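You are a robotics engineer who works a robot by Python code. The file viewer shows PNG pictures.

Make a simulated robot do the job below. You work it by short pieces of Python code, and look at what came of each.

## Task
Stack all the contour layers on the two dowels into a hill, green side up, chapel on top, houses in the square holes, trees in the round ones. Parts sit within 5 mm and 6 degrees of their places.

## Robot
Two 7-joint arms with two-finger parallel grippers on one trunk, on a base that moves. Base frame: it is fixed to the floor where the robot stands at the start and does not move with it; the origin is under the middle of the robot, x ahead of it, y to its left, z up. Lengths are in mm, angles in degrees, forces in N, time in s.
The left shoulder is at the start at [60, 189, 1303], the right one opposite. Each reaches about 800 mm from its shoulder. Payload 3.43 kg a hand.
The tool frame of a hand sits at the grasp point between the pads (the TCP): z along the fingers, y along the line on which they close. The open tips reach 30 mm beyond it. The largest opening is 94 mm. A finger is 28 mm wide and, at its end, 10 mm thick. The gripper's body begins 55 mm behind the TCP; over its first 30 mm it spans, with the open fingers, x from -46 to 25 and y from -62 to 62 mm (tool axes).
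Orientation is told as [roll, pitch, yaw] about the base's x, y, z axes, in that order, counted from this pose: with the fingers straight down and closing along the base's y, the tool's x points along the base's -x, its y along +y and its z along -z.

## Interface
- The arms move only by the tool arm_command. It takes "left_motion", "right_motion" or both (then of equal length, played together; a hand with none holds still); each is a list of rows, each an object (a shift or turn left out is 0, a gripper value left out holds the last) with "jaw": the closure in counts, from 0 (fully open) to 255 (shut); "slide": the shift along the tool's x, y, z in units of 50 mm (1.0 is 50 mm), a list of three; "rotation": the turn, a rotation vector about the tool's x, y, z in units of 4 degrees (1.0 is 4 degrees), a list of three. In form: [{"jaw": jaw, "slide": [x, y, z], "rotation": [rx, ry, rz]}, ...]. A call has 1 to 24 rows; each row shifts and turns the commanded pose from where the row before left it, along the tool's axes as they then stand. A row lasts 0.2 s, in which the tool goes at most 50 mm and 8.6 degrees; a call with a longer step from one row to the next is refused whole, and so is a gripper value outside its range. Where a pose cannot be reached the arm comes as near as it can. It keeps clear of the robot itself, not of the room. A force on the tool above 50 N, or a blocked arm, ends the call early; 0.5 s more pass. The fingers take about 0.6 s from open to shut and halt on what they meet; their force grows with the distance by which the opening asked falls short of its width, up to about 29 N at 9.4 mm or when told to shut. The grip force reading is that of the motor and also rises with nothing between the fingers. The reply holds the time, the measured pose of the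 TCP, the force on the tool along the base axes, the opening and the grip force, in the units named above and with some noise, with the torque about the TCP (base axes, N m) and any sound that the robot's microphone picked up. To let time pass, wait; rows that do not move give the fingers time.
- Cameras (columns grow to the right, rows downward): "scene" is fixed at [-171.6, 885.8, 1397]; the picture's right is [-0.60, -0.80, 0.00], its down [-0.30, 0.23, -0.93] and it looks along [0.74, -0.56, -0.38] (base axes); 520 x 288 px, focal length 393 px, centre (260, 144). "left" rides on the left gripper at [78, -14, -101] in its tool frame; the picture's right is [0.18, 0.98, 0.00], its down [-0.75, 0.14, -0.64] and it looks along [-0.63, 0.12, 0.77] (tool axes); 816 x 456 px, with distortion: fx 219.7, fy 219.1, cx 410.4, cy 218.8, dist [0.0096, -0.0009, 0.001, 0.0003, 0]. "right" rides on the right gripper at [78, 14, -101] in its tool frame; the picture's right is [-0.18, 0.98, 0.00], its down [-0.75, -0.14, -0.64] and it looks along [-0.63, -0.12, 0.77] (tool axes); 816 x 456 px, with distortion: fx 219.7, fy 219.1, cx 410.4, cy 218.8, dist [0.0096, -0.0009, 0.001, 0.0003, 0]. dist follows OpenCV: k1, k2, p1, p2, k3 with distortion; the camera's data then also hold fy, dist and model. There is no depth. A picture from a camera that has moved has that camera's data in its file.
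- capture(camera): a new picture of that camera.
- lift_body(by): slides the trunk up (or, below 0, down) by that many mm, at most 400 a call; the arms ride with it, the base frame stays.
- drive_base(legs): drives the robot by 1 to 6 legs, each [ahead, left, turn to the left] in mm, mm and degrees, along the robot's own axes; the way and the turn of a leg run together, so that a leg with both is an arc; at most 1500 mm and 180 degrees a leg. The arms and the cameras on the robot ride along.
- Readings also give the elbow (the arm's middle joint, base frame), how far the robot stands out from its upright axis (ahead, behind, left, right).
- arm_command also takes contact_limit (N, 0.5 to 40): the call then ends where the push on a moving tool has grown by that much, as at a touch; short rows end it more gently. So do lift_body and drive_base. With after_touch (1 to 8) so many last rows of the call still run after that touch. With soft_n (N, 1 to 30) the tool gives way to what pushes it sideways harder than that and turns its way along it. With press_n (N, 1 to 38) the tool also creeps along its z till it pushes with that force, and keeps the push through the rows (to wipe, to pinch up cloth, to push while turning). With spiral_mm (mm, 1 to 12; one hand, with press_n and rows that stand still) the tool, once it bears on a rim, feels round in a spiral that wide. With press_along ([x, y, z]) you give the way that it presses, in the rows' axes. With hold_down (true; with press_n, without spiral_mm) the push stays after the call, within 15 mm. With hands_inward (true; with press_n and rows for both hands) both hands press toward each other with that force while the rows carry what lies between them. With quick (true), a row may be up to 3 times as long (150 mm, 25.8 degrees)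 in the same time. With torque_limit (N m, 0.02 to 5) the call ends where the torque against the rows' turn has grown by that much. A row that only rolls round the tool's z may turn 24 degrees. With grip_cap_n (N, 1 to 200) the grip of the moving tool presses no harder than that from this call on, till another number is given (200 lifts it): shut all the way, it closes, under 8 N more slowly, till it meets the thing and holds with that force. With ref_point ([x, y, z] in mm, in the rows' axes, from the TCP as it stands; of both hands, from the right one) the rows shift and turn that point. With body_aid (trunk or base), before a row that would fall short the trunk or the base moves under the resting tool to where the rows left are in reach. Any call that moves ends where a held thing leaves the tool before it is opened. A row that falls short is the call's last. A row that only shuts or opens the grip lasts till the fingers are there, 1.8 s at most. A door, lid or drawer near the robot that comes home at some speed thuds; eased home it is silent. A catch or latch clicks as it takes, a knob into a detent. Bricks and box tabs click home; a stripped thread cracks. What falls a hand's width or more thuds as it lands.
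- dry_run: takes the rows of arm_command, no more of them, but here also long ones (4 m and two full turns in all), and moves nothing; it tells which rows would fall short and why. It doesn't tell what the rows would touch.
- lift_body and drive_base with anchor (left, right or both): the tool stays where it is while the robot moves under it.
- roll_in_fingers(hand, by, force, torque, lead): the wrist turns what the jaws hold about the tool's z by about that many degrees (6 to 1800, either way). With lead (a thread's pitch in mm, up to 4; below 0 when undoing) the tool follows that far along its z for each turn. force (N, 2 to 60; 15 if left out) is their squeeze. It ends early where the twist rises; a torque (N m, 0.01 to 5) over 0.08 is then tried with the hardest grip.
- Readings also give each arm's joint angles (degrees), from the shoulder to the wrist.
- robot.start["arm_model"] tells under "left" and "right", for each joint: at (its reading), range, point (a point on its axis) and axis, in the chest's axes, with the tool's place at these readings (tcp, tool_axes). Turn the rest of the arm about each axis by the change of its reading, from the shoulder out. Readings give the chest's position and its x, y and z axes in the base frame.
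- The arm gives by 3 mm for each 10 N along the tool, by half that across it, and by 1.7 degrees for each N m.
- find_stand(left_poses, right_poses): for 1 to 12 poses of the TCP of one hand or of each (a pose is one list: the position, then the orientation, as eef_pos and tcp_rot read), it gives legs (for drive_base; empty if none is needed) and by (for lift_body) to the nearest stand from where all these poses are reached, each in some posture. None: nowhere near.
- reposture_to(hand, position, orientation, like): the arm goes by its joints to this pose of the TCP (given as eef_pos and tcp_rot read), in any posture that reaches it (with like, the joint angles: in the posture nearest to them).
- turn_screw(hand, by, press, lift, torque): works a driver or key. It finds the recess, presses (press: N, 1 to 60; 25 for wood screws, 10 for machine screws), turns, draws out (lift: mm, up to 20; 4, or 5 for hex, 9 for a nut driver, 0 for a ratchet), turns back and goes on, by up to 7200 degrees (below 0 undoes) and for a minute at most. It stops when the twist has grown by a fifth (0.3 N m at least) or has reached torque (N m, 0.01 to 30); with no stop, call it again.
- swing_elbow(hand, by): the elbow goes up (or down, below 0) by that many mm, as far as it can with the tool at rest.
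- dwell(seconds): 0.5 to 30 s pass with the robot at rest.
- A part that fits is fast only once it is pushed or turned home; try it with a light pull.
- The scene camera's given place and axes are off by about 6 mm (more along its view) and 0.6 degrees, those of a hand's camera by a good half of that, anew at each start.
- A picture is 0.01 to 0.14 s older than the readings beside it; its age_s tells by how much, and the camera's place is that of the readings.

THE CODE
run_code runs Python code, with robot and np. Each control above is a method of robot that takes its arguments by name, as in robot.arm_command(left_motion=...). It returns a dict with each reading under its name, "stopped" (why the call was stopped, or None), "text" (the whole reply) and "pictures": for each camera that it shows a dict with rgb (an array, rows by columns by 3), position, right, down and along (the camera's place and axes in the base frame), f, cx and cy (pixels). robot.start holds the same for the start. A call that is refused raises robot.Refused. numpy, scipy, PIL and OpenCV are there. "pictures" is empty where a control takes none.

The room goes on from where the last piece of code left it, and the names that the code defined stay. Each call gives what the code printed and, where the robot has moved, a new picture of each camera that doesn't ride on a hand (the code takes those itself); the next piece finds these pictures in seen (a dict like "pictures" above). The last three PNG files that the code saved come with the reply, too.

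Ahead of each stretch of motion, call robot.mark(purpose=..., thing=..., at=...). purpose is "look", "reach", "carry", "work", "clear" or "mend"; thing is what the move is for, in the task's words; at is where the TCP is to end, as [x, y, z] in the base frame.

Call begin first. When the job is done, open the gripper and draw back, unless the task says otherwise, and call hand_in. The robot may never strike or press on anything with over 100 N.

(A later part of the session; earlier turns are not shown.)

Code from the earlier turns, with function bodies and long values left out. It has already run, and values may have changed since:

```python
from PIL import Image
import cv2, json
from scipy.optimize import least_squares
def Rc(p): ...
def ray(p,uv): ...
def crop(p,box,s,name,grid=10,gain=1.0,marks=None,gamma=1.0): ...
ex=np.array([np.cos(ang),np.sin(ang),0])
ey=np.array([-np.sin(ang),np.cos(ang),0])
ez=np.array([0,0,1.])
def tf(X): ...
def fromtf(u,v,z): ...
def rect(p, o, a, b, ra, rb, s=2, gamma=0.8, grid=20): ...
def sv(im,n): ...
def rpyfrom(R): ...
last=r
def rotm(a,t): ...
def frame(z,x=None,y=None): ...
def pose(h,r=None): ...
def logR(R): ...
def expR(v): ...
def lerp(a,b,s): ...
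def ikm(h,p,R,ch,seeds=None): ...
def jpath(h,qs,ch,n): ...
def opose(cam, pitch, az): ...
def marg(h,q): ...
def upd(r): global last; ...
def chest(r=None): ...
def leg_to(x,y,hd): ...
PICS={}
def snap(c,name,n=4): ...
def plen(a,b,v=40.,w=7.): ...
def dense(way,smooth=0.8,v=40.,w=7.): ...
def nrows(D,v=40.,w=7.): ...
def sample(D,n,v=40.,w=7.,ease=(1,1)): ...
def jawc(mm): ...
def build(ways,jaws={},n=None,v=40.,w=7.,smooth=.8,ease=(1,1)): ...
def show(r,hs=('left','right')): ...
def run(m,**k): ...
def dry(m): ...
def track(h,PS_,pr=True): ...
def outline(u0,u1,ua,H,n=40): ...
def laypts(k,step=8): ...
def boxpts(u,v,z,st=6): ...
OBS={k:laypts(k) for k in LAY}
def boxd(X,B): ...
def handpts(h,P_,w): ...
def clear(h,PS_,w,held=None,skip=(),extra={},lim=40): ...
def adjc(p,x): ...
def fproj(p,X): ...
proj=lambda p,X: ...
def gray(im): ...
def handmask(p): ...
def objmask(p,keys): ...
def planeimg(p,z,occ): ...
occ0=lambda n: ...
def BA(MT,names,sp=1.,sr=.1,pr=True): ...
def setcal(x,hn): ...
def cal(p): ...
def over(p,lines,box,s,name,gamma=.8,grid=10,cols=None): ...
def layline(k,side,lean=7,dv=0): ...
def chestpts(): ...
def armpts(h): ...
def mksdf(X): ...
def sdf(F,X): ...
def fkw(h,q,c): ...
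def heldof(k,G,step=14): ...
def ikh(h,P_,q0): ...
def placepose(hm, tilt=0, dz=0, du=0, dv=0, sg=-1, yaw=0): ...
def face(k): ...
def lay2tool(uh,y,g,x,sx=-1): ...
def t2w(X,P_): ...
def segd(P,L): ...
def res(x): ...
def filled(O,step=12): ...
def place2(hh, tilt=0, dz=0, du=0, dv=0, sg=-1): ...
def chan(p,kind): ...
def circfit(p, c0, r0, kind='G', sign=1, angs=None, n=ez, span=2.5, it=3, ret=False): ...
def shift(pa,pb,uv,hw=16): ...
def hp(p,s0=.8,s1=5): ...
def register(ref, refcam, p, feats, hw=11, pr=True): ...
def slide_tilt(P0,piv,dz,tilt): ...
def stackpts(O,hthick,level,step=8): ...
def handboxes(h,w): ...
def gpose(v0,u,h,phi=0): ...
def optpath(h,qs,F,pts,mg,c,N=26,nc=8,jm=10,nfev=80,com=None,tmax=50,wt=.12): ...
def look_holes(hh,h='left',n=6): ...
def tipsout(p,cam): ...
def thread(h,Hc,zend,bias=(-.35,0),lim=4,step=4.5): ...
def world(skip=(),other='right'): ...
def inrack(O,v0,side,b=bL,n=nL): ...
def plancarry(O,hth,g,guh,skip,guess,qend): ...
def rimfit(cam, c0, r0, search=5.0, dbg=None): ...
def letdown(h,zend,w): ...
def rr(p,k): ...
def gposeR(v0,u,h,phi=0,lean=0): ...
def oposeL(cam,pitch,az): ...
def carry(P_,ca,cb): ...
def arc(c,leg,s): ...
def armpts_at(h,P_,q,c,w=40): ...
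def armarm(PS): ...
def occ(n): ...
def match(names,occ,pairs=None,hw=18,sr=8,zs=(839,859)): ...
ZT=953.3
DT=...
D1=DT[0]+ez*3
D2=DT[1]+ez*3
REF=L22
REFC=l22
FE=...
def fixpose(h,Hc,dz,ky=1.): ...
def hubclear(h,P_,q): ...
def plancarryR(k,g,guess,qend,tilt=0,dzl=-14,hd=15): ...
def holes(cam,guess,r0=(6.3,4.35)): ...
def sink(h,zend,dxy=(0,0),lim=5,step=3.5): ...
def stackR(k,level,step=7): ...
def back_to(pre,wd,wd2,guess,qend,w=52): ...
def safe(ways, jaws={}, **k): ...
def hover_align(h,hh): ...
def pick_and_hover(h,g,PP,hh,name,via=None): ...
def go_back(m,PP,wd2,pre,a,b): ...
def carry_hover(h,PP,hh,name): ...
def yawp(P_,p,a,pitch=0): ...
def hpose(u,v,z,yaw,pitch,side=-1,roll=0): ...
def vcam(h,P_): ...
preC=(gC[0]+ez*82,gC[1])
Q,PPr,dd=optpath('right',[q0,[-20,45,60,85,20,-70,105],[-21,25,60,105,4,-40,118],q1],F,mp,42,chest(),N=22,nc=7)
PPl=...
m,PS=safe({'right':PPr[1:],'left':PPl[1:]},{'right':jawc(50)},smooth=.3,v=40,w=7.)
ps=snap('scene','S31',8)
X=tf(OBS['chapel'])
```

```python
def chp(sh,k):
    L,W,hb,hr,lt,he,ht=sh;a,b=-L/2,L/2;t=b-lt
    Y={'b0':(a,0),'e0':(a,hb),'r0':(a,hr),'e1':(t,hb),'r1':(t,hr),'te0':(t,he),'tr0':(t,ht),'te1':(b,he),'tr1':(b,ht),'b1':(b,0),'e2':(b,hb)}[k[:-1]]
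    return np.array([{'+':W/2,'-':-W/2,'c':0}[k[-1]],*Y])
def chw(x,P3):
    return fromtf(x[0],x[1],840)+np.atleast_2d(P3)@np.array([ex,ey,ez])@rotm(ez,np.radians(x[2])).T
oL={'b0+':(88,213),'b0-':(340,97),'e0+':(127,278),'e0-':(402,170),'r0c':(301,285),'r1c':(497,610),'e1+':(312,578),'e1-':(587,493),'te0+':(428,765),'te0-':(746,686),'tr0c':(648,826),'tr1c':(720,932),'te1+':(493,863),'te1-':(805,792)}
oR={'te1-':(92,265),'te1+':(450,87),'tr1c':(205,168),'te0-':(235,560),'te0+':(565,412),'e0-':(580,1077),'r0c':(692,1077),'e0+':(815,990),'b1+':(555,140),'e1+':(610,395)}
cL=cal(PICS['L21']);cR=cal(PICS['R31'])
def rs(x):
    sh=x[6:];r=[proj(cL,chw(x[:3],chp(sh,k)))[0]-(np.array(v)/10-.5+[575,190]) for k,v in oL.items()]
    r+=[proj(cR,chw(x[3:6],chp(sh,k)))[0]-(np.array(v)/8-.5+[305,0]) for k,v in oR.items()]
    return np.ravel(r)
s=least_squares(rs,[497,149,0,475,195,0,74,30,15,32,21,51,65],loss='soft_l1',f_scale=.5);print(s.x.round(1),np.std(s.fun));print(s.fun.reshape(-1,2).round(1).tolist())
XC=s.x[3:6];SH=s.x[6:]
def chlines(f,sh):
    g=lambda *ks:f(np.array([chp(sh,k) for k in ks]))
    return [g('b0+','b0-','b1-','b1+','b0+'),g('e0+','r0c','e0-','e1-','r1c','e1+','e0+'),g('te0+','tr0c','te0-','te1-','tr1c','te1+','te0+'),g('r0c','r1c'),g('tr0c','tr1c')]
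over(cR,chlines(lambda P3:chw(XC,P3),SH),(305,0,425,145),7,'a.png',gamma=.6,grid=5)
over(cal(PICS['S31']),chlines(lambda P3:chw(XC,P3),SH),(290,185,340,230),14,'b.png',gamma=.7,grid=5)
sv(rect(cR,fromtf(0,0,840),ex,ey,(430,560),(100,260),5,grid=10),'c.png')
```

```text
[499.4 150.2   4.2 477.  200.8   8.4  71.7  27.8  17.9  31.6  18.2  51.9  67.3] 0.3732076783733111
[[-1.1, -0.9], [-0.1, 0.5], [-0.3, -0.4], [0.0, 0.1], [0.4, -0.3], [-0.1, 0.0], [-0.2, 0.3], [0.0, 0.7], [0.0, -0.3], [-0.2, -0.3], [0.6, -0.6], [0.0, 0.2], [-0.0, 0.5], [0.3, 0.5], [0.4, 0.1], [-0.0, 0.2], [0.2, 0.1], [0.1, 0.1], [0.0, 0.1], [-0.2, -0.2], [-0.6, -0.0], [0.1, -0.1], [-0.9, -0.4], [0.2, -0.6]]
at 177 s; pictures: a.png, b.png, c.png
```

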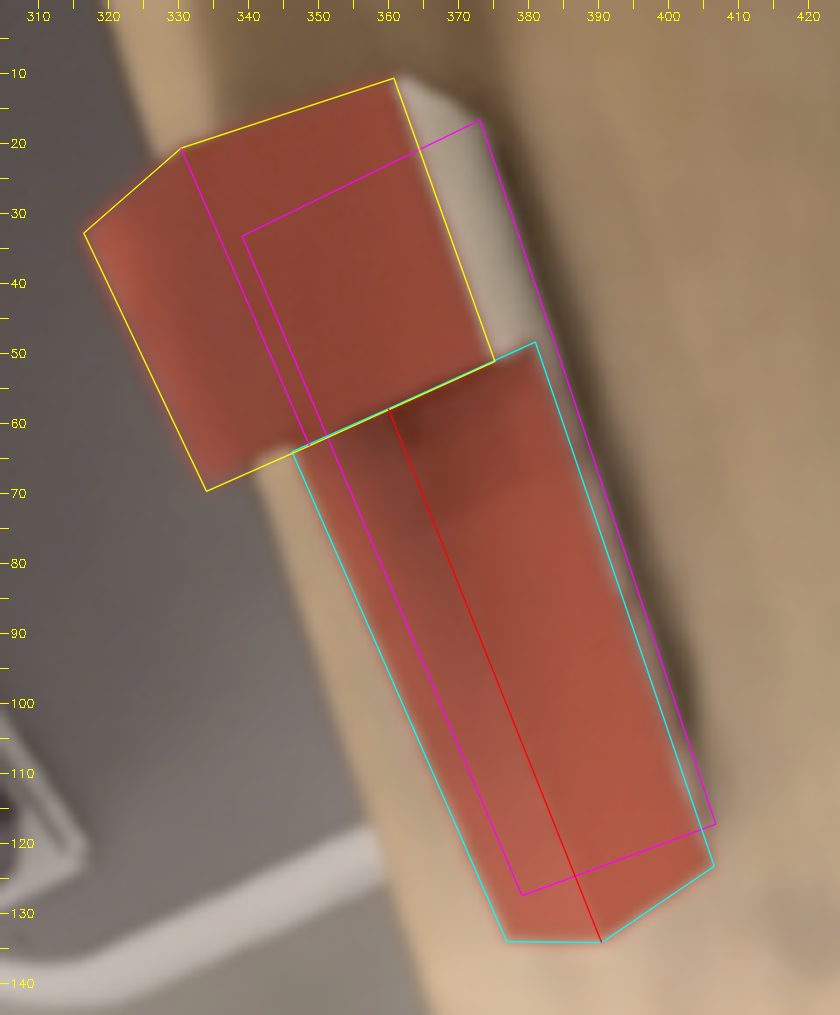

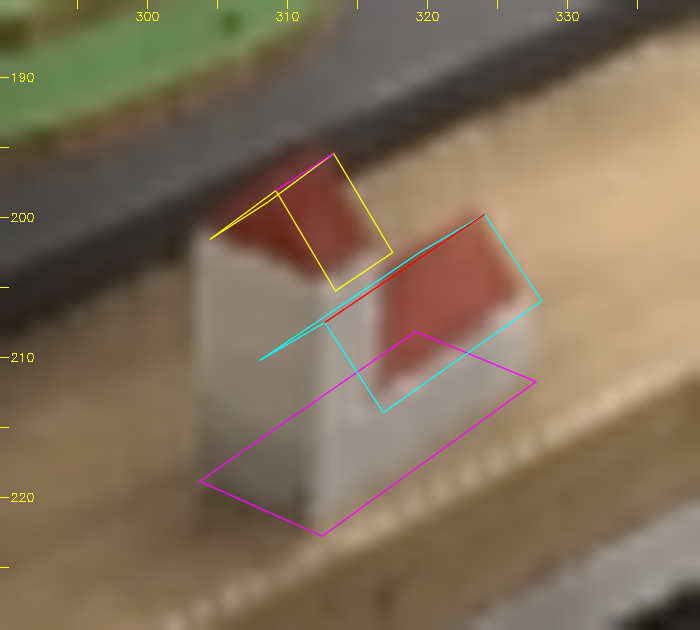

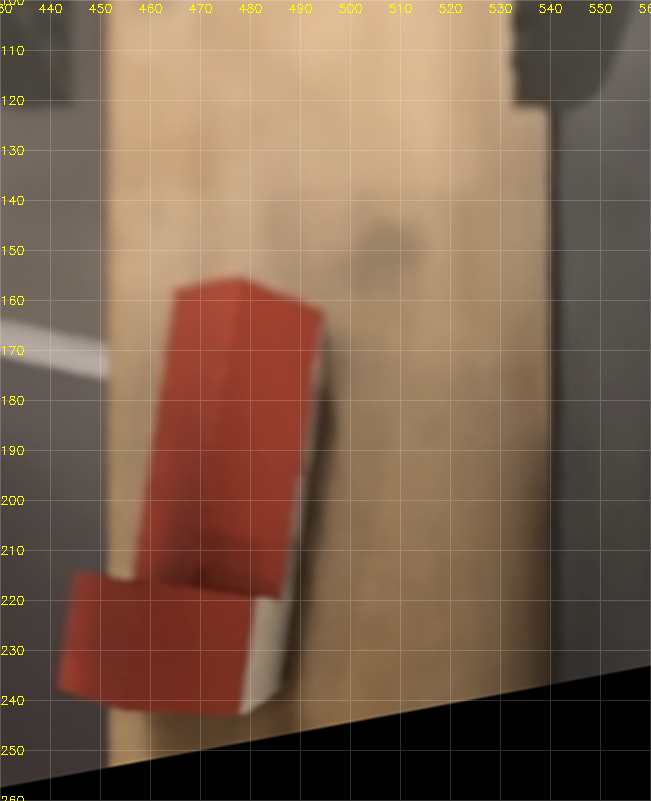

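```python
def chpts(sh,st=4):
    L,W,hb,hr,lt,he,ht=sh;g=np.array(np.meshgrid(np.linspace(-W/2,W/2,8),np.linspace(-L/2,L/2,19),np.arange(0,ht+1,st))).reshape(3,-1).T
    top=np.where(g[:,1]>L/2-lt,he+(ht-he)*(1-abs(g[:,0])/(W/2)),hb+(hr-hb)*(1-abs(g[:,0])/(W/2)))
    return g[g[:,2]<=top+1]
OBS['chapel']=chw(XC,chpts(SH))
Ry=rotm(ez,np.radians(XC[2]));gC=(fromtf(XC[0],XC[1],874.5),frame(-ez,x=Ry@ey))
m,PS=safe({'right':[(gC[0]+ez*58-Ry@ey*6,gC[1]),gC]},smooth=.6,v=24,w=4)
clear('right',PS['right'],50,lim=45,extra={'chest':chestpts(),'larm':armpts('left')});print(len(m['right_motion']));track('right',PS['right'])
```

```text
right {('chapel', 'hand'): (9.1, 6.0, 'f1'), ('board', 'hand'): (23.4, 7.0, 'f1b'), ('table', 'hand'): (4.5, 7.0, 'f2'), ('hill1', 'hand'): (44.9, 7.0, 'f1b'), ('larm', 'hand'): (30.9, 7.0, 'cam')}
7
[[-20.  32.  49. 111.  -0. -13. 123.   0.   0.]
 [-22.  33.  50. 111.  -0. -13. 123.   0.   0.]
 [-25.  34.  50. 109.  -0. -13. 125.   0.   0.]
 [-30.  36.  50. 106.  -0. -13. 126.   0.   0.]
 [-33.  40.  50. 103.  -0. -13. 127.   0.   0.]
 [-33.  45.  50.  99.  -0. -14. 127.   0.   0.]
 [-34.  49.  50.  96.  -0. -15. 128.   0.   0.]
 [-34.  50.  50.  95.  -0. -15. 128.   0.   0.]]
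at 177 s; pictures: scene
```

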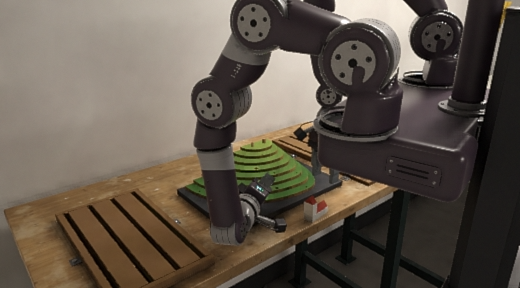

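```python
robot.mark(purpose='reach',thing='chapel',at=list(gC[0]));r=run(m)
p=snap('right','R32',4);c=cal(p)
over(c,chlines(lambda P3:chw(XC,P3),SH),(330,40,490,240),5,'a.png',gamma=.6,grid=10)
```

```text
t 178.7 stopped None chest [205.7, 213.7, 1308.1]
  right [464.5, 222.3, 874.5] uvz [474.8  199.34 874.5 ] [-0.3, -0.2, -79.0] F [0.1, -0.3, -0.2] None T [-0.01, 0.02, -0.01] w 50.6 0.1 q [-34.1, 49.6, 50.3, 95.4, 0.2, -15.1, 128.2]
  >> right joints allow a turn about the tool's z of: [40.0, -300.0]
at 179 s; pictures: scene, a.png
```

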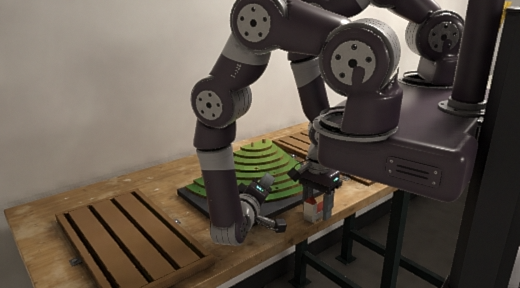

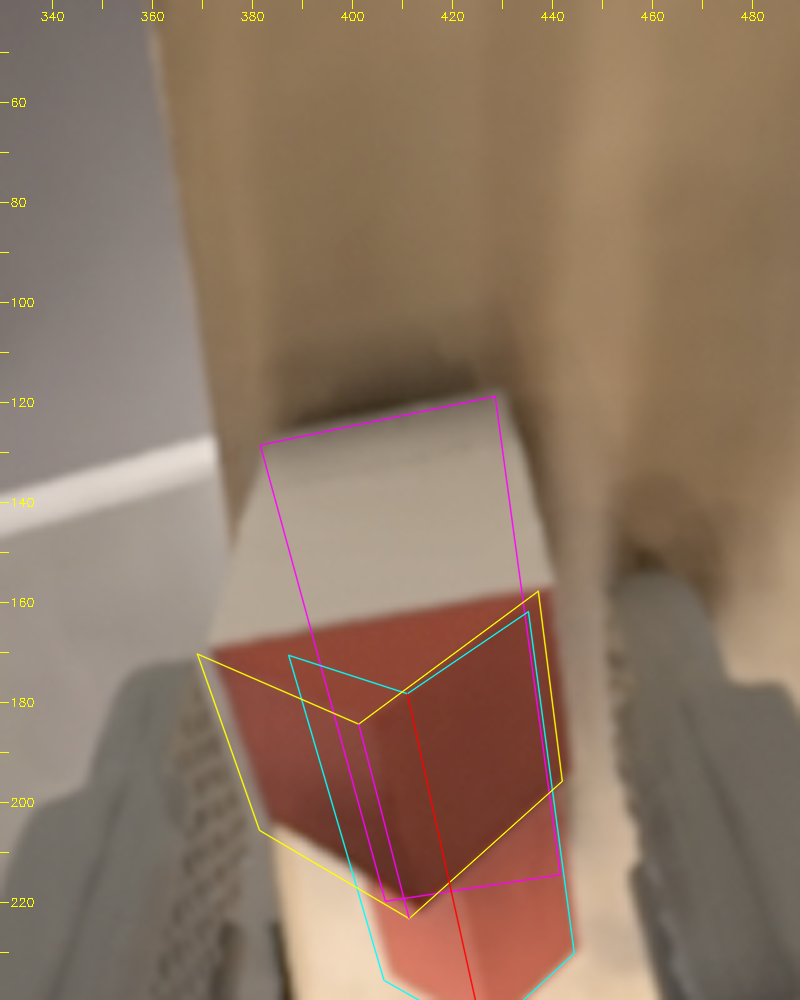

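```python
cLL=cal(PICS['L31']);print(tf(cLL['position']))
Rv=frame(-ez,x=ey);mid=(fromtf(552,180,1030),Rv)
uv=proj(cLL,fromtf(552,180,996)+np.outer([-36,-24,24,36],ey));print(uv)
r=run({'right_motion':[dict(jaw=255)]})
if 24<r['right_grip_width']<30:
    p=snap('right','R33',6);gA=pose('right');over(cal(p),chlines(lambda P3:chw(XC,P3),SH),(330,80,490,260),5,'a.png',gamma=.6,grid=10)
    HC=(OBS['chapel']-gC[0])@gC[1]
    m,PS=safe({'right':[(gA[0]+ez*70+ex*4,gA[1]),lerp((fromtf(510,192,1005),gA[1]),(fromtf(510,192,1005),Rv),.6),mid]},smooth=.8,v=34,w=5)
    if m:
        clear('right',PS['right'],27,HC,skip=['chapel'],lim=45,extra={'chest':chestpts(),'larm':armpts('left')});print(len(m['right_motion']))
        robot.mark(purpose='carry',thing='chapel',at=list(fromtf(779,152,974)));r=run(m)
        pl=snap('left','L34',10);p=snap('right','R34',6)
        u0,v0=uv.mean(0).astype(int);crop(pl,(u0-50,max(0,v0-60),u0+50,max(0,v0-60)+120),9,'b.png',grid=5,gamma=.6)
        crop(p,(330,80,490,260),5,'c.png',gamma=.6)
```

```text
[[433.3  378.76 915.84]]
[[316.02  54.47]
 [316.54  62.82]
 [318.88  99.99]
 [319.53 110.36]]
t 179.5 stopped None chest [205.8, 213.7, 1308.1]
  right [464.6, 222.3, 874.3] uvz [474.9  199.34 874.3 ] [0.1, 0.1, -79.1] F [-0.1, -0.7, 0.1] [-0.07, -0.27, -0.02] T [-0.01, 0.01, -0.02] w 27.0 28.9 q [-34.1, 49.5, 50.5, 95.5, 0.0, -15.7, 128.3]
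  >> right joints allow a turn about the tool's z of: [40.0, -300.0]
right {('board', 'hand'): (35.5, 0.0, 'f1b'), ('table', 'hand'): (4.3, 0.0, 'f2'), ('table', 'held'): (0.4, 0.0), ('larm', 'hand'): (33.3, 0.0, 'cam'), ('board', 'held'): (44.1, 1.5)}
8
t 181.5 stopped None chest [206.0, 213.2, 1308.1]
  right [543.1, 207.5, 1029.0] uvz [ 552.59  180.72 1029.  ] [-0.2, 0.2, -87.3] F [0.5, -0.4, -1.4] None T [0.01, -0.02, 0.01] w 27.0 28.6 q [-20.0, 23.3, 37.9, 112.8, 1.5, 6.1, 120.9]
  >> right joints allow a turn about the tool's z of: [50.0, -290.0]
at 182 s; pictures: scene, a.png, b.png, c.png
```

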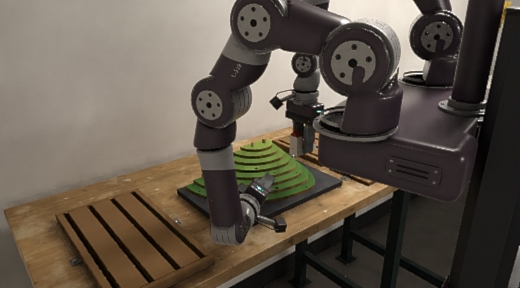

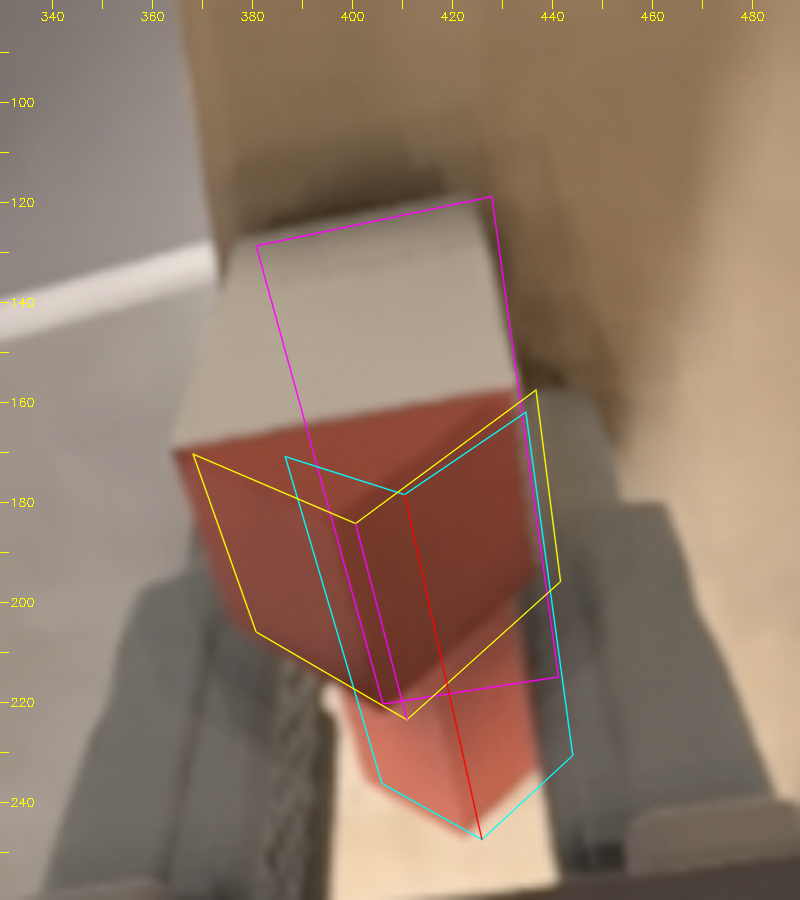

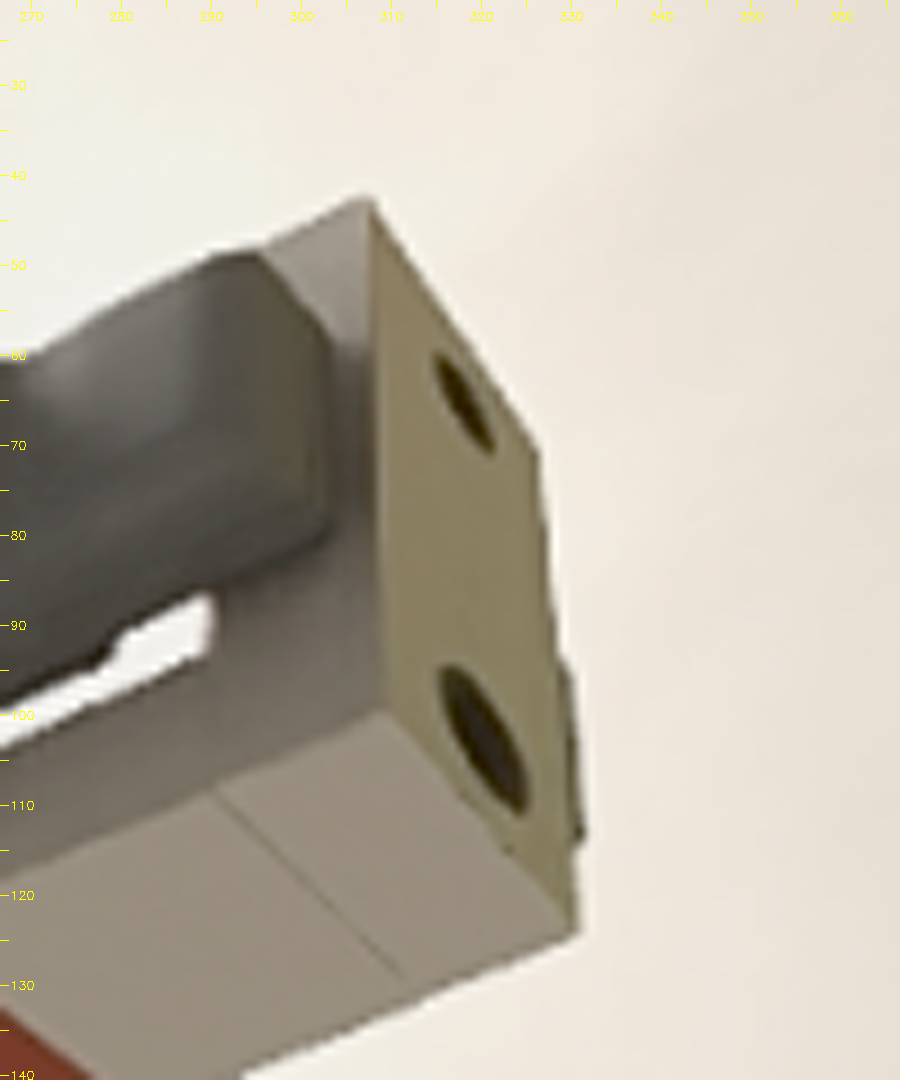

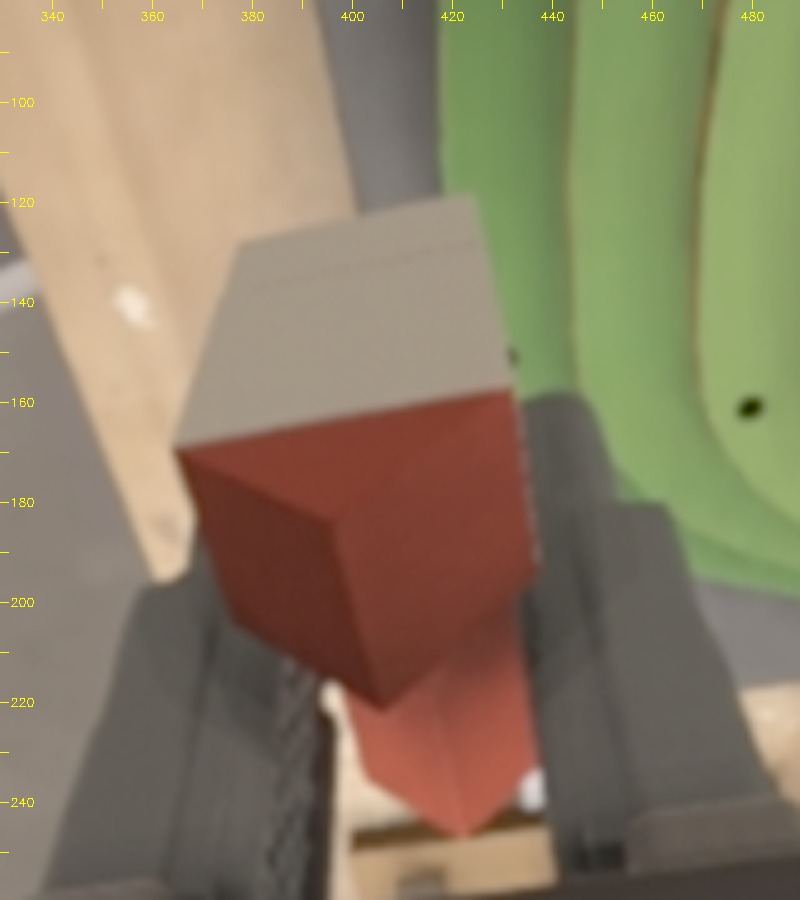

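```python
u0,v0=uv.mean(0).astype(int);org=np.array([u0-50,max(0,v0-60)]);cL=cal(PICS['L34'])
pts=np.array([(369,203),(538,455),(578,932),(387,710),(465,403),(484,740)])/9-.5+org
def nrm(c,uv):
    d=ray(c,uv)@Rc(c).T;return d[:,:2]/d[:,2:]
N=nrm(cL,pts);Hm=cv2.getPerspectiveTransform(N[:4].astype(np.float32),np.array([(-14,-36),(14,-36),(14,36),(-14,36)],np.float32))
print(cv2.perspectiveTransform(N[None,4:].astype(np.float32),Hm))
SH=np.array([72,28,18,32,18,52,67.5])
oR={'b1-':(240,243),'b1+':(474,194),'te1-':(174,450),'te1+':(513,387),'tr1c':(331,521),'tr0c':(383,712),'te0-':(231,620),'te0+':(540,573),'r0c':(462,838),'e0-':(367,778),'e2+':(478,241)}
cR=cal(PICS['R34']);P34=pose('right',PICS['R34']['r'])
def cht(x,P3):  # chapel points in the tool frame
    return x[:3]+(np.atleast_2d(P3)@np.array([[0,1,0],[1,0,0],[0,0,-1.]]))@expR(np.radians(x[3:6])).T
def rs(x):
    sh=SH+np.r_[0,0,0,x[6],x[7],x[8],x[9]]
    r=[proj(cR,t2w(cht(x,chp(sh,k)),P34))[0]-(np.array(v)/5-.5+[330,80]) for k,v in oR.items()]
    return np.r_[np.ravel(r)/.4,(x[2]-34.3)/1.,x[3:6]/.7,x[6:]/.7]
s=least_squares(rs,np.r_[0,0,34,0,0,0,0,0,0,0.],loss='soft_l1');print(s.x.round(2),(s.fun[:22]*.4).round(1));XT=s.x
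hC=cht(XT,[(0,24,0),(0,-24,0)]);print(hC)
HC=cht(XT,chpts(SH))
cam=cL;im=rect(cam,t2w(cht(XT,[0,0,0]),P34)[0],ex,ey,(-30,30),(-50,50),8,gamma=.6,grid=10);sv(im,'a.png')
```

```text
[[[  0.4  -25.59]
  [  0.04  24.43]]]
[ 0.98 -0.39 34.57  0.28 -0.02 -0.04  0.3  -0.28  0.09  0.4 ] [-0.2 -0.2  0.1 -0.  -0.5 -0.1  0.  -0.   0.   0.  -0.1 -0.1  0.6  0.4 -0.4 -0.2  0.5 -0.1 -0.4  0.1  1.3  0.8]
[[ 24.98  -0.41  34.58]
 [-23.02  -0.37  34.56]]
at 182 s; pictures: a.png
```

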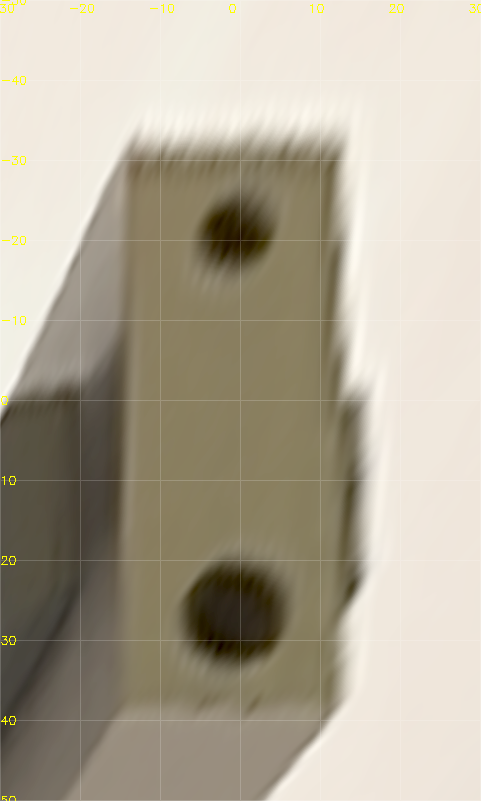

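```python
e=(D2-D1);e[2]=0;e/=np.linalg.norm(e);RC=frame(-ez,x=-e)
def chpose(gap,du=0,dv=0): return DT[0]+ez*gap+fromtf(du,dv,0)-RC@hC[0],RC
hv=chpose(29,0,11);P0=pose('right');print(tf(hv[0]))
way=[]
for s_ in np.linspace(0,1,13)[1:]:
    ang=np.radians(180+np.degrees(np.arctan2(np.cross(P0[1][:,0],e)[2],P0[1][:,0]@e)))*s_
    way.append((P0[0]+(hv[0]-P0[0])*s_+ez*10*np.sin(np.pi*s_),rotm(ez,ang)@frame(-ez,x=P0[1][:,0])))
print(np.abs(way[-1][1]-RC).max());way[-1]=hv
m,PS=safe({'right':way},smooth=.2,n=24,v=40,w=8.3)
if m:
    print(max(np.linalg.norm(r_['rotation'])*4 for r_ in m['right_motion']))
    clear('right',PS['right'],27,HC,skip=['chapel'],lim=60,extra={'chest':chestpts(),'larm':armpts('left')});print(track('right',PS['right'],False).round(0)[::4])
```

```text
[[ 778.61  163.89 1013.88]]
1.0408340855860843e-16
8.16420661528387
right {('dowels', 'hand'): (30.4, 24.0, 'f1'), ('hill7', 'hand'): (54.1, 24.0, 'f2'), ('hill8', 'hand'): (44.1, 24.0, 'f2'), ('dowels', 'held'): (25.3, 24.0), ('hill8', 'held'): (39.4, 24.0), ('hill7', 'held'): (49.5, 24.0), ('hill6', 'held'): (59.5, 24.0)}
[[-20.  24.  37. 113.   3.   6. 119.   0.   0.]
 [-16.  27.  33. 110.   0.  10.  94.   0.   0.]
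 [-13.  32.  28. 104.   0.  15.  58.   0.   0.]
 [-10.  38.  23.  99.   0.  20.  22.   0.   0.]
 [ -7.  45.  17.  92.   0.  25. -13.   0.   0.]
 [ -5.  53.  13.  83.   0.  31. -48.   0.   0.]
 [ -4.  59.  10.  75.   0.  36. -74.   0.   0.]]
at 182 s; pictures: scene
```

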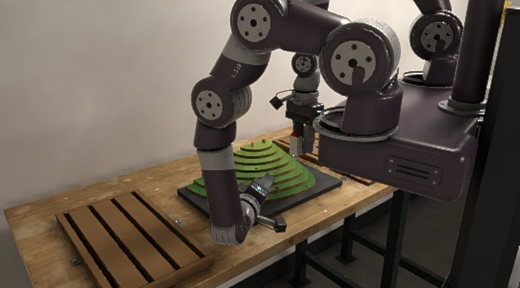

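```python
r=run(m)
p=snap('right','R35',10);c=cal(p);t=np.linspace(0,2*np.pi,40);circ=lambda C,r_:C+r_*(np.outer(np.cos(t),ex)+np.outer(np.sin(t),ey))
top=[np.r_[d[:2],ZT] for d in DT]
over(c,[circ(top[0],4),circ(top[0]-ez*2,6)]+chlines(lambda P3:t2w(cht(XT,P3),pose('right')),SH)[:1],(340,60,520,220),6,'a.png',gamma=.7)
crop(p,(0,0,816,456),1,'b.png',grid=20,gamma=.8)
pl=snap('left','L35',10);crop(pl,(370,130,450,200),12,'c.png',grid=5,gamma=.7)
```

```text
t 186.8 stopped None chest [208.4, 213.2, 1309.0]
  right [770.5, 203.6, 1015.9] uvz [ 779.53  165.72 1015.9 ] [-0.1, 0.2, 92.4] F [-0.4, -0.7, 0.6] None T [-0.01, -0.02, 0.0] w 27.0 28.8 q [-4.0, 54.5, 17.7, 70.6, -0.4, 37.1, -73.0]
  >> right joints allow a turn about the tool's z of: [240.0, -100.0]
at 187 s; pictures: scene, a.png, b.png, c.png
```

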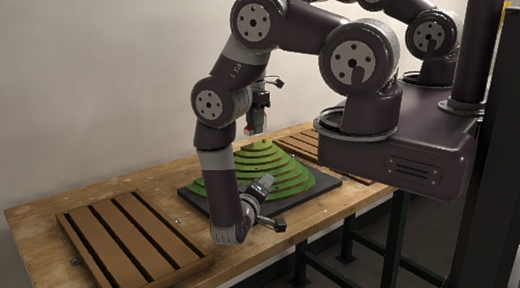

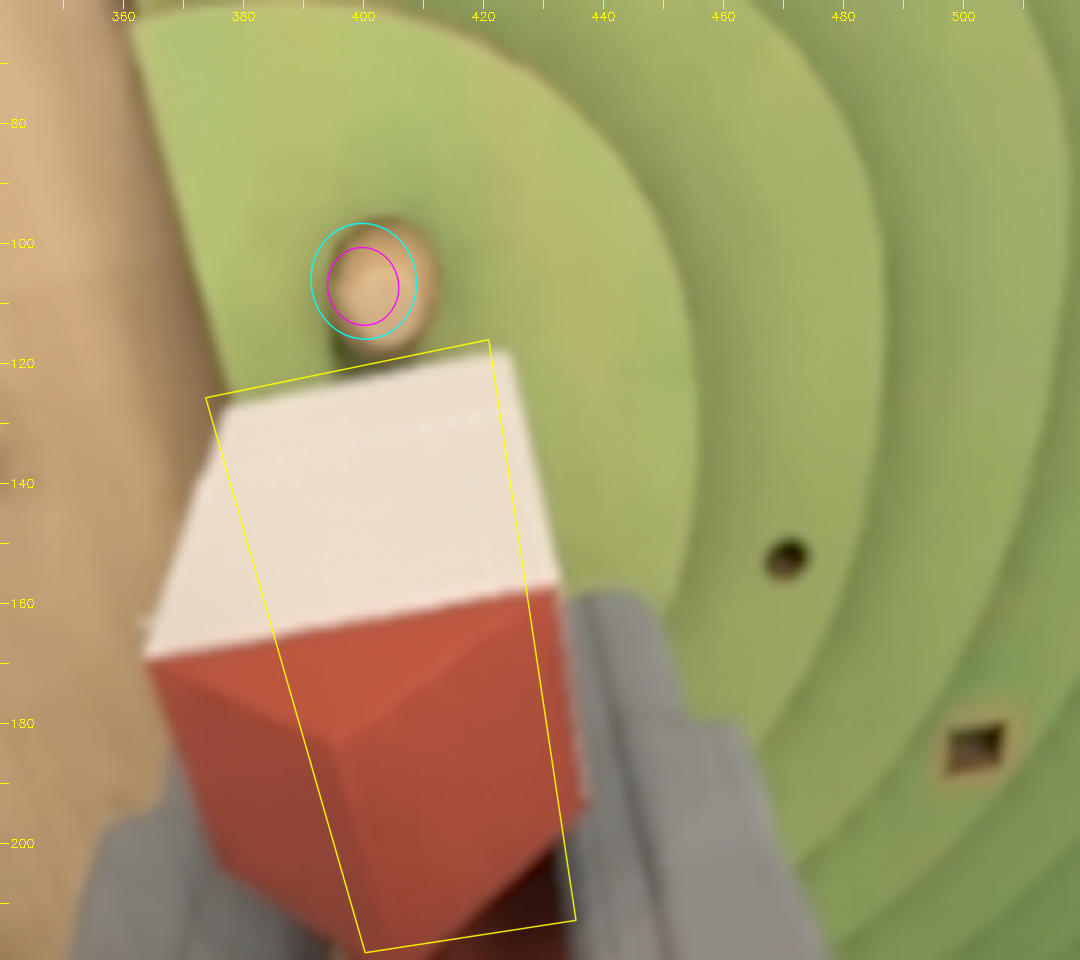

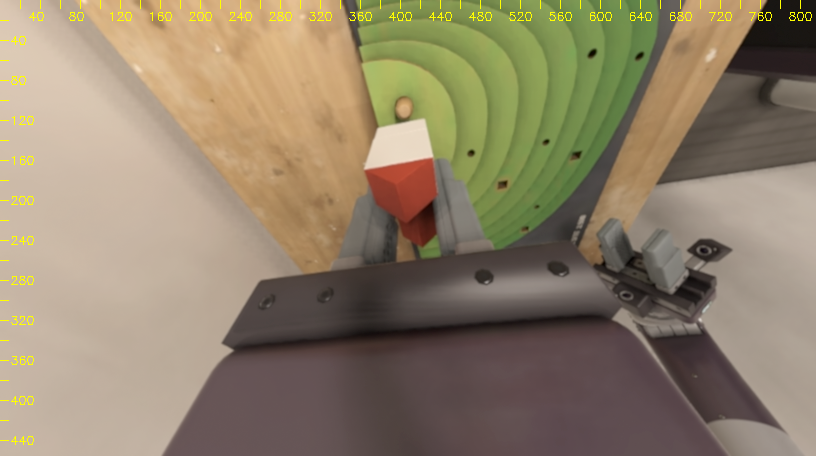

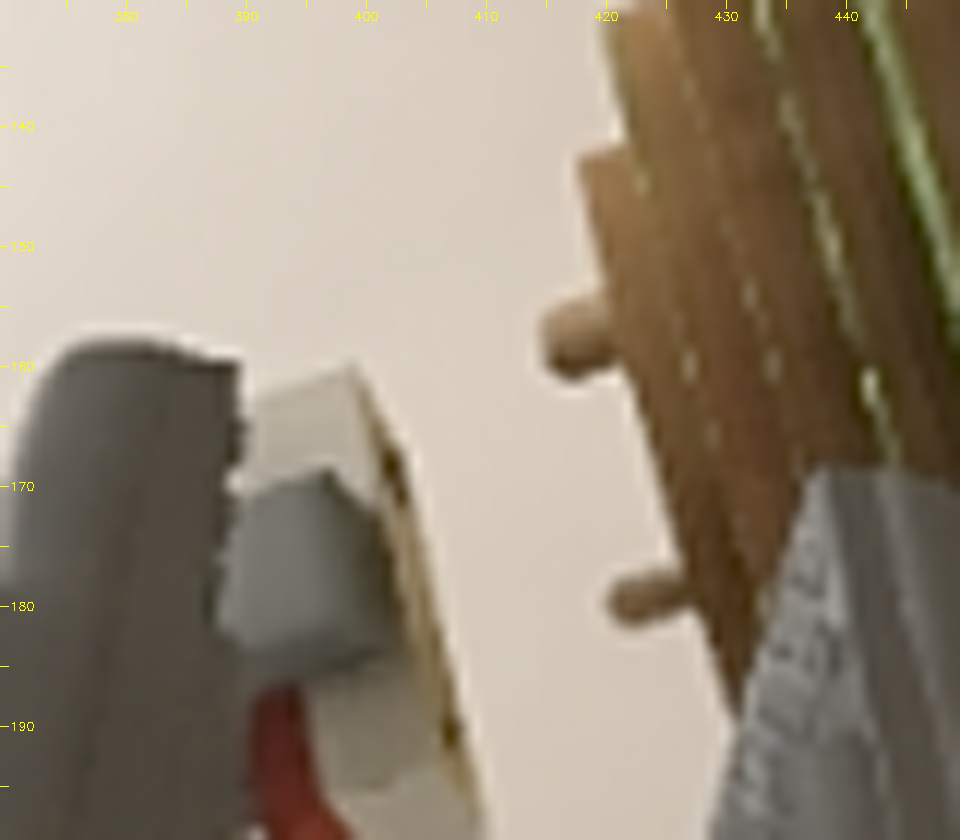

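```python
HOL={'s1':(643,343,1),'s2':(607,225,2),'s3':(721,327,3),'s5':(696,228,5),'r1':(572,144,1),'r1b':(747,396,1),'r2':(637,295,2),'r3':(626,130,3),'r4':(653,193,4),'r5':(758,278,5),'r7':(732,178,7)}
HW={k:fromtf(u,v,859.8+10*l) for k,(u,v,l) in HOL.items()}
c29=register(REF,REFC,PICS['L29'],FE);c30=register(REF,REFC,PICS['L30'],FE)
def patches(c,keys,S=13,s=7,gamma=.7):
    out=[]
    for k in keys:
        im=rect(c,HW[k],ex,ey,(-S,S),(-S,S),s,gamma=gamma,grid=0).copy();n=im.shape[0]//2
        cv2.drawMarker(im,(n,n),(255,0,255),cv2.MARKER_CROSS,8,1);cv2.putText(im,k,(2,12),0,.45,(255,255,0),1);out.append(im)
    return np.hstack(out)
ks=['s1','s2','s3','s5','r1','r2','r3','r4','r7']
sv(np.vstack([patches(c,ks,s=6) for c in (REFC,c29,cal(PICS['R35']),cal(PICS['R34']),cal(PICS['R31']))]),'a.png')
for k,p in PICS.items():
    if k[0] in 'LR' and 'cam' in p and int(k[1:])>=9:
        uv=proj(cal(p),np.array([HW[j] for j in('r1b','r5','s3','s1')]))
        print(k,uv.round(0).tolist(),tf(p['position'])[0].round(0))
```

```text
reg 21 [-0.91 -1.02  0.71 -0.02  0.03  0.05] rms px 0.063
reg 18 [-1.   -0.58  1.16 -0.    0.05  0.06] rms px 0.107
R9 [[-99.0, -99.0], [214.0, -211.0], [-99.0, -99.0], [-99.0, -99.0]] [ 746.  173. 1149.]
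L9 [[441.0, 214.0], [438.0, 141.0], [443.0, 191.0], [461.0, 248.0]] [496. 148. 964.]
R10 [[-99.0, -99.0], [215.0, -210.0], [-99.0, -99.0], [-99.0, -99.0]] [ 745.  173. 1149.]
L10 [[428.0, 211.0], [422.0, 137.0], [429.0, 188.0], [446.0, 245.0]] [497. 148. 952.]
R11 [[-99.0, -99.0], [214.0, -211.0], [-99.0, -99.0], [-99.0, -99.0]] [ 746.  173. 1149.]
L11 [[423.0, 211.0], [414.0, 136.0], [422.0, 187.0], [439.0, 244.0]] [498. 148. 945.]
R12 [[-99.0, -99.0], [212.0, -213.0], [-99.0, -99.0], [-99.0, -99.0]] [ 746.  173. 1147.]
L12 [[176.0, 52.0], [53.0, 42.0], [88.0, 11.0], [63.0, -90.0]] [ 635.  745. 1189.]
L13 [[126.0, 81.0], [-35.0, 71.0], [11.0, 35.0], [-22.0, -81.0]] [ 646.  734. 1123.]
L14 [[676.0, 130.0], [697.0, -24.0], [752.0, 60.0], [1015.0, 105.0]] [ 624.  218. 1127.]
R14 [[-99.0, -99.0], [213.0, -213.0], [-99.0, -99.0], [-99.0, -99.0]] [ 746.  174. 1147.]
R15 [[-99.0, -99.0], [213.0, -214.0], [-99.0, -99.0], [-99.0, -99.0]] [ 746.  173. 1147.]
L15 [[436.0, 242.0], [429.0, 161.0], [437.0, 216.0], [460.0, 284.0]] [525. 170. 952.]
R16 [[-99.0, -99.0], [213.0, -213.0], [-99.0, -99.0], [-99.0, -99.0]] [ 746.  174. 1147.]
L16 [[302.0, 111.0], [190.0, 105.0], [233.0, 78.0], [238.0, -8.0]] [ 641.  564. 1171.]
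R17 [[-99.0, -99.0], [213.0, -214.0], [-99.0, -99.0], [-99.0, -99.0]] [ 746.  173. 1147.]
L17 [[437.0, 261.0], [429.0, 183.0], [438.0, 239.0], [462.0, 314.0]] [544. 156. 956.]
R18 [[-99.0, -99.0], [213.0, -212.0], [-99.0, -99.0], [-99.0, -99.0]] [ 747.  174. 1147.]
L18 [[246.0, 97.0], [115.0, 90.0], [161.0, 58.0], [154.0, -43.0]] [ 651.  617. 1143.]
R19 [[-99.0, -99.0], [213.0, -214.0], [-99.0, -99.0], [-99.0, -99.0]] [ 746.  173. 1147.]
L19 [[440.0, 282.0], [432.0, 202.0], [441.0, 262.0], [469.0, 351.0]] [571. 152. 956.]
R20 [[-99.0, -99.0], [213.0, -214.0], [-99.0, -99.0], [-99.0, -99.0]] [ 746.  173. 1147.]
L21 [[507.0, 364.0], [472.0, 349.0], [504.0, 354.0], [551.0, 346.0]] [ 536.  -85. 1144.]
R21 [[-99.0, -99.0], [-99.0, -99.0], [-99.0, -99.0], [-99.0, -99.0]] [ 307. -292. 1128.]
L22 [[459.0, 261.0], [462.0, 210.0], [485.0, 239.0], [541.0, 253.0]] [ 755.  140. 1144.]
R22 [[-99.0, -99.0], [-99.0, -99.0], [-99.0, -99.0], [-99.0, -99.0]] [ 712. -164. 1129.]
R23 [[-99.0, -99.0], [310.0, 31.0], [76.0, -165.0], [-99.0, -99.0]] [614. 308. 960.]
L23 [[460.0, 261.0], [463.0, 210.0], [486.0, 239.0], [542.0, 252.0]] [ 755.  142. 1144.]
R24 [[-99.0, -99.0], [-99.0, -99.0], [-99.0, -99.0], [-99.0, -99.0]] [ 672.  -82. 1068.]
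L24 [[460.0, 262.0], [463.0, 211.0], [486.0, 240.0], [542.0, 253.0]] [ 756.  141. 1143.]
R25 [[-99.0, -99.0], [-99.0, -99.0], [-99.0, -99.0], [-99.0, -99.0]] [ 684. -227. 1094.]
R26 [[-99.0, -99.0], [296.0, 8.0], [17.0, -253.0], [-99.0, -99.0]] [612. 294. 962.]
L26 [[461.0, 261.0], [464.0, 210.0], [487.0, 239.0], [543.0, 253.0]] [ 757.  143. 1143.]
R27 [[-99.0, -99.0], [-99.0, -99.0], [-99.0, -99.0], [-99.0, -99.0]] [ 727.  -49. 1086.]
L27 [[460.0, 261.0], [463.0, 210.0], [486.0, 239.0], [542.0, 252.0]] [ 756.  142. 1144.]
R28 [[-99.0, -99.0], [-99.0, -99.0], [-99.0, -99.0], [-99.0, -99.0]] [ 728.  -47. 1036.]
L28 [[460.0, 261.0], [463.0, 210.0], [486.0, 238.0], [542.0, 252.0]] [ 756.  142. 1144.]
L29 [[460.0, 261.0], [464.0, 211.0], [486.0, 239.0], [542.0, 253.0]] [ 757.  141. 1144.]
R29 [[-99.0, -99.0], [-99.0, -99.0], [-99.0, -99.0], [-99.0, -99.0]] [ 722. -107. 1058.]
L30 [[460.0, 261.0], [463.0, 210.0], [486.0, 239.0], [542.0, 252.0]] [ 757.  142. 1144.]
R30 [[-99.0, -99.0], [222.0, -63.0], [-99.0, -99.0], [-99.0, -99.0]] [ 598.  234. 1005.]
R31 [[-99.0, -99.0], [-99.0, -99.0], [-99.0, -99.0], [-99.0, -99.0]] [ 512.  228. 1057.]
L31 [[517.0, 299.0], [459.0, 223.0], [483.0, 246.0], [515.0, 240.0]] [433. 377. 916.]
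R32 [[-99.0, -99.0], [-99.0, -99.0], [-99.0, -99.0], [-99.0, -99.0]] [478. 280. 974.]
R33 [[-99.0, -99.0], [-99.0, -99.0], [-99.0, -99.0], [-99.0, -99.0]] [478. 279. 974.]
L34 [[517.0, 299.0], [459.0, 223.0], [483.0, 246.0], [515.0, 240.0]] [433. 377. 916.]
R34 [[-99.0, -99.0], [730.0, -100.0], [674.0, -212.0], [511.0, -187.0]] [ 567.  259. 1130.]
R35 [[455.0, 259.0], [444.0, 224.0], [472.0, 237.0], [522.0, 228.0]] [ 763.   89. 1117.]
L35 [[517.0, 299.0], [459.0, 223.0], [483.0, 246.0], [515.0, 240.0]] [433. 377. 916.]
at 187 s; pictures: a.png
```

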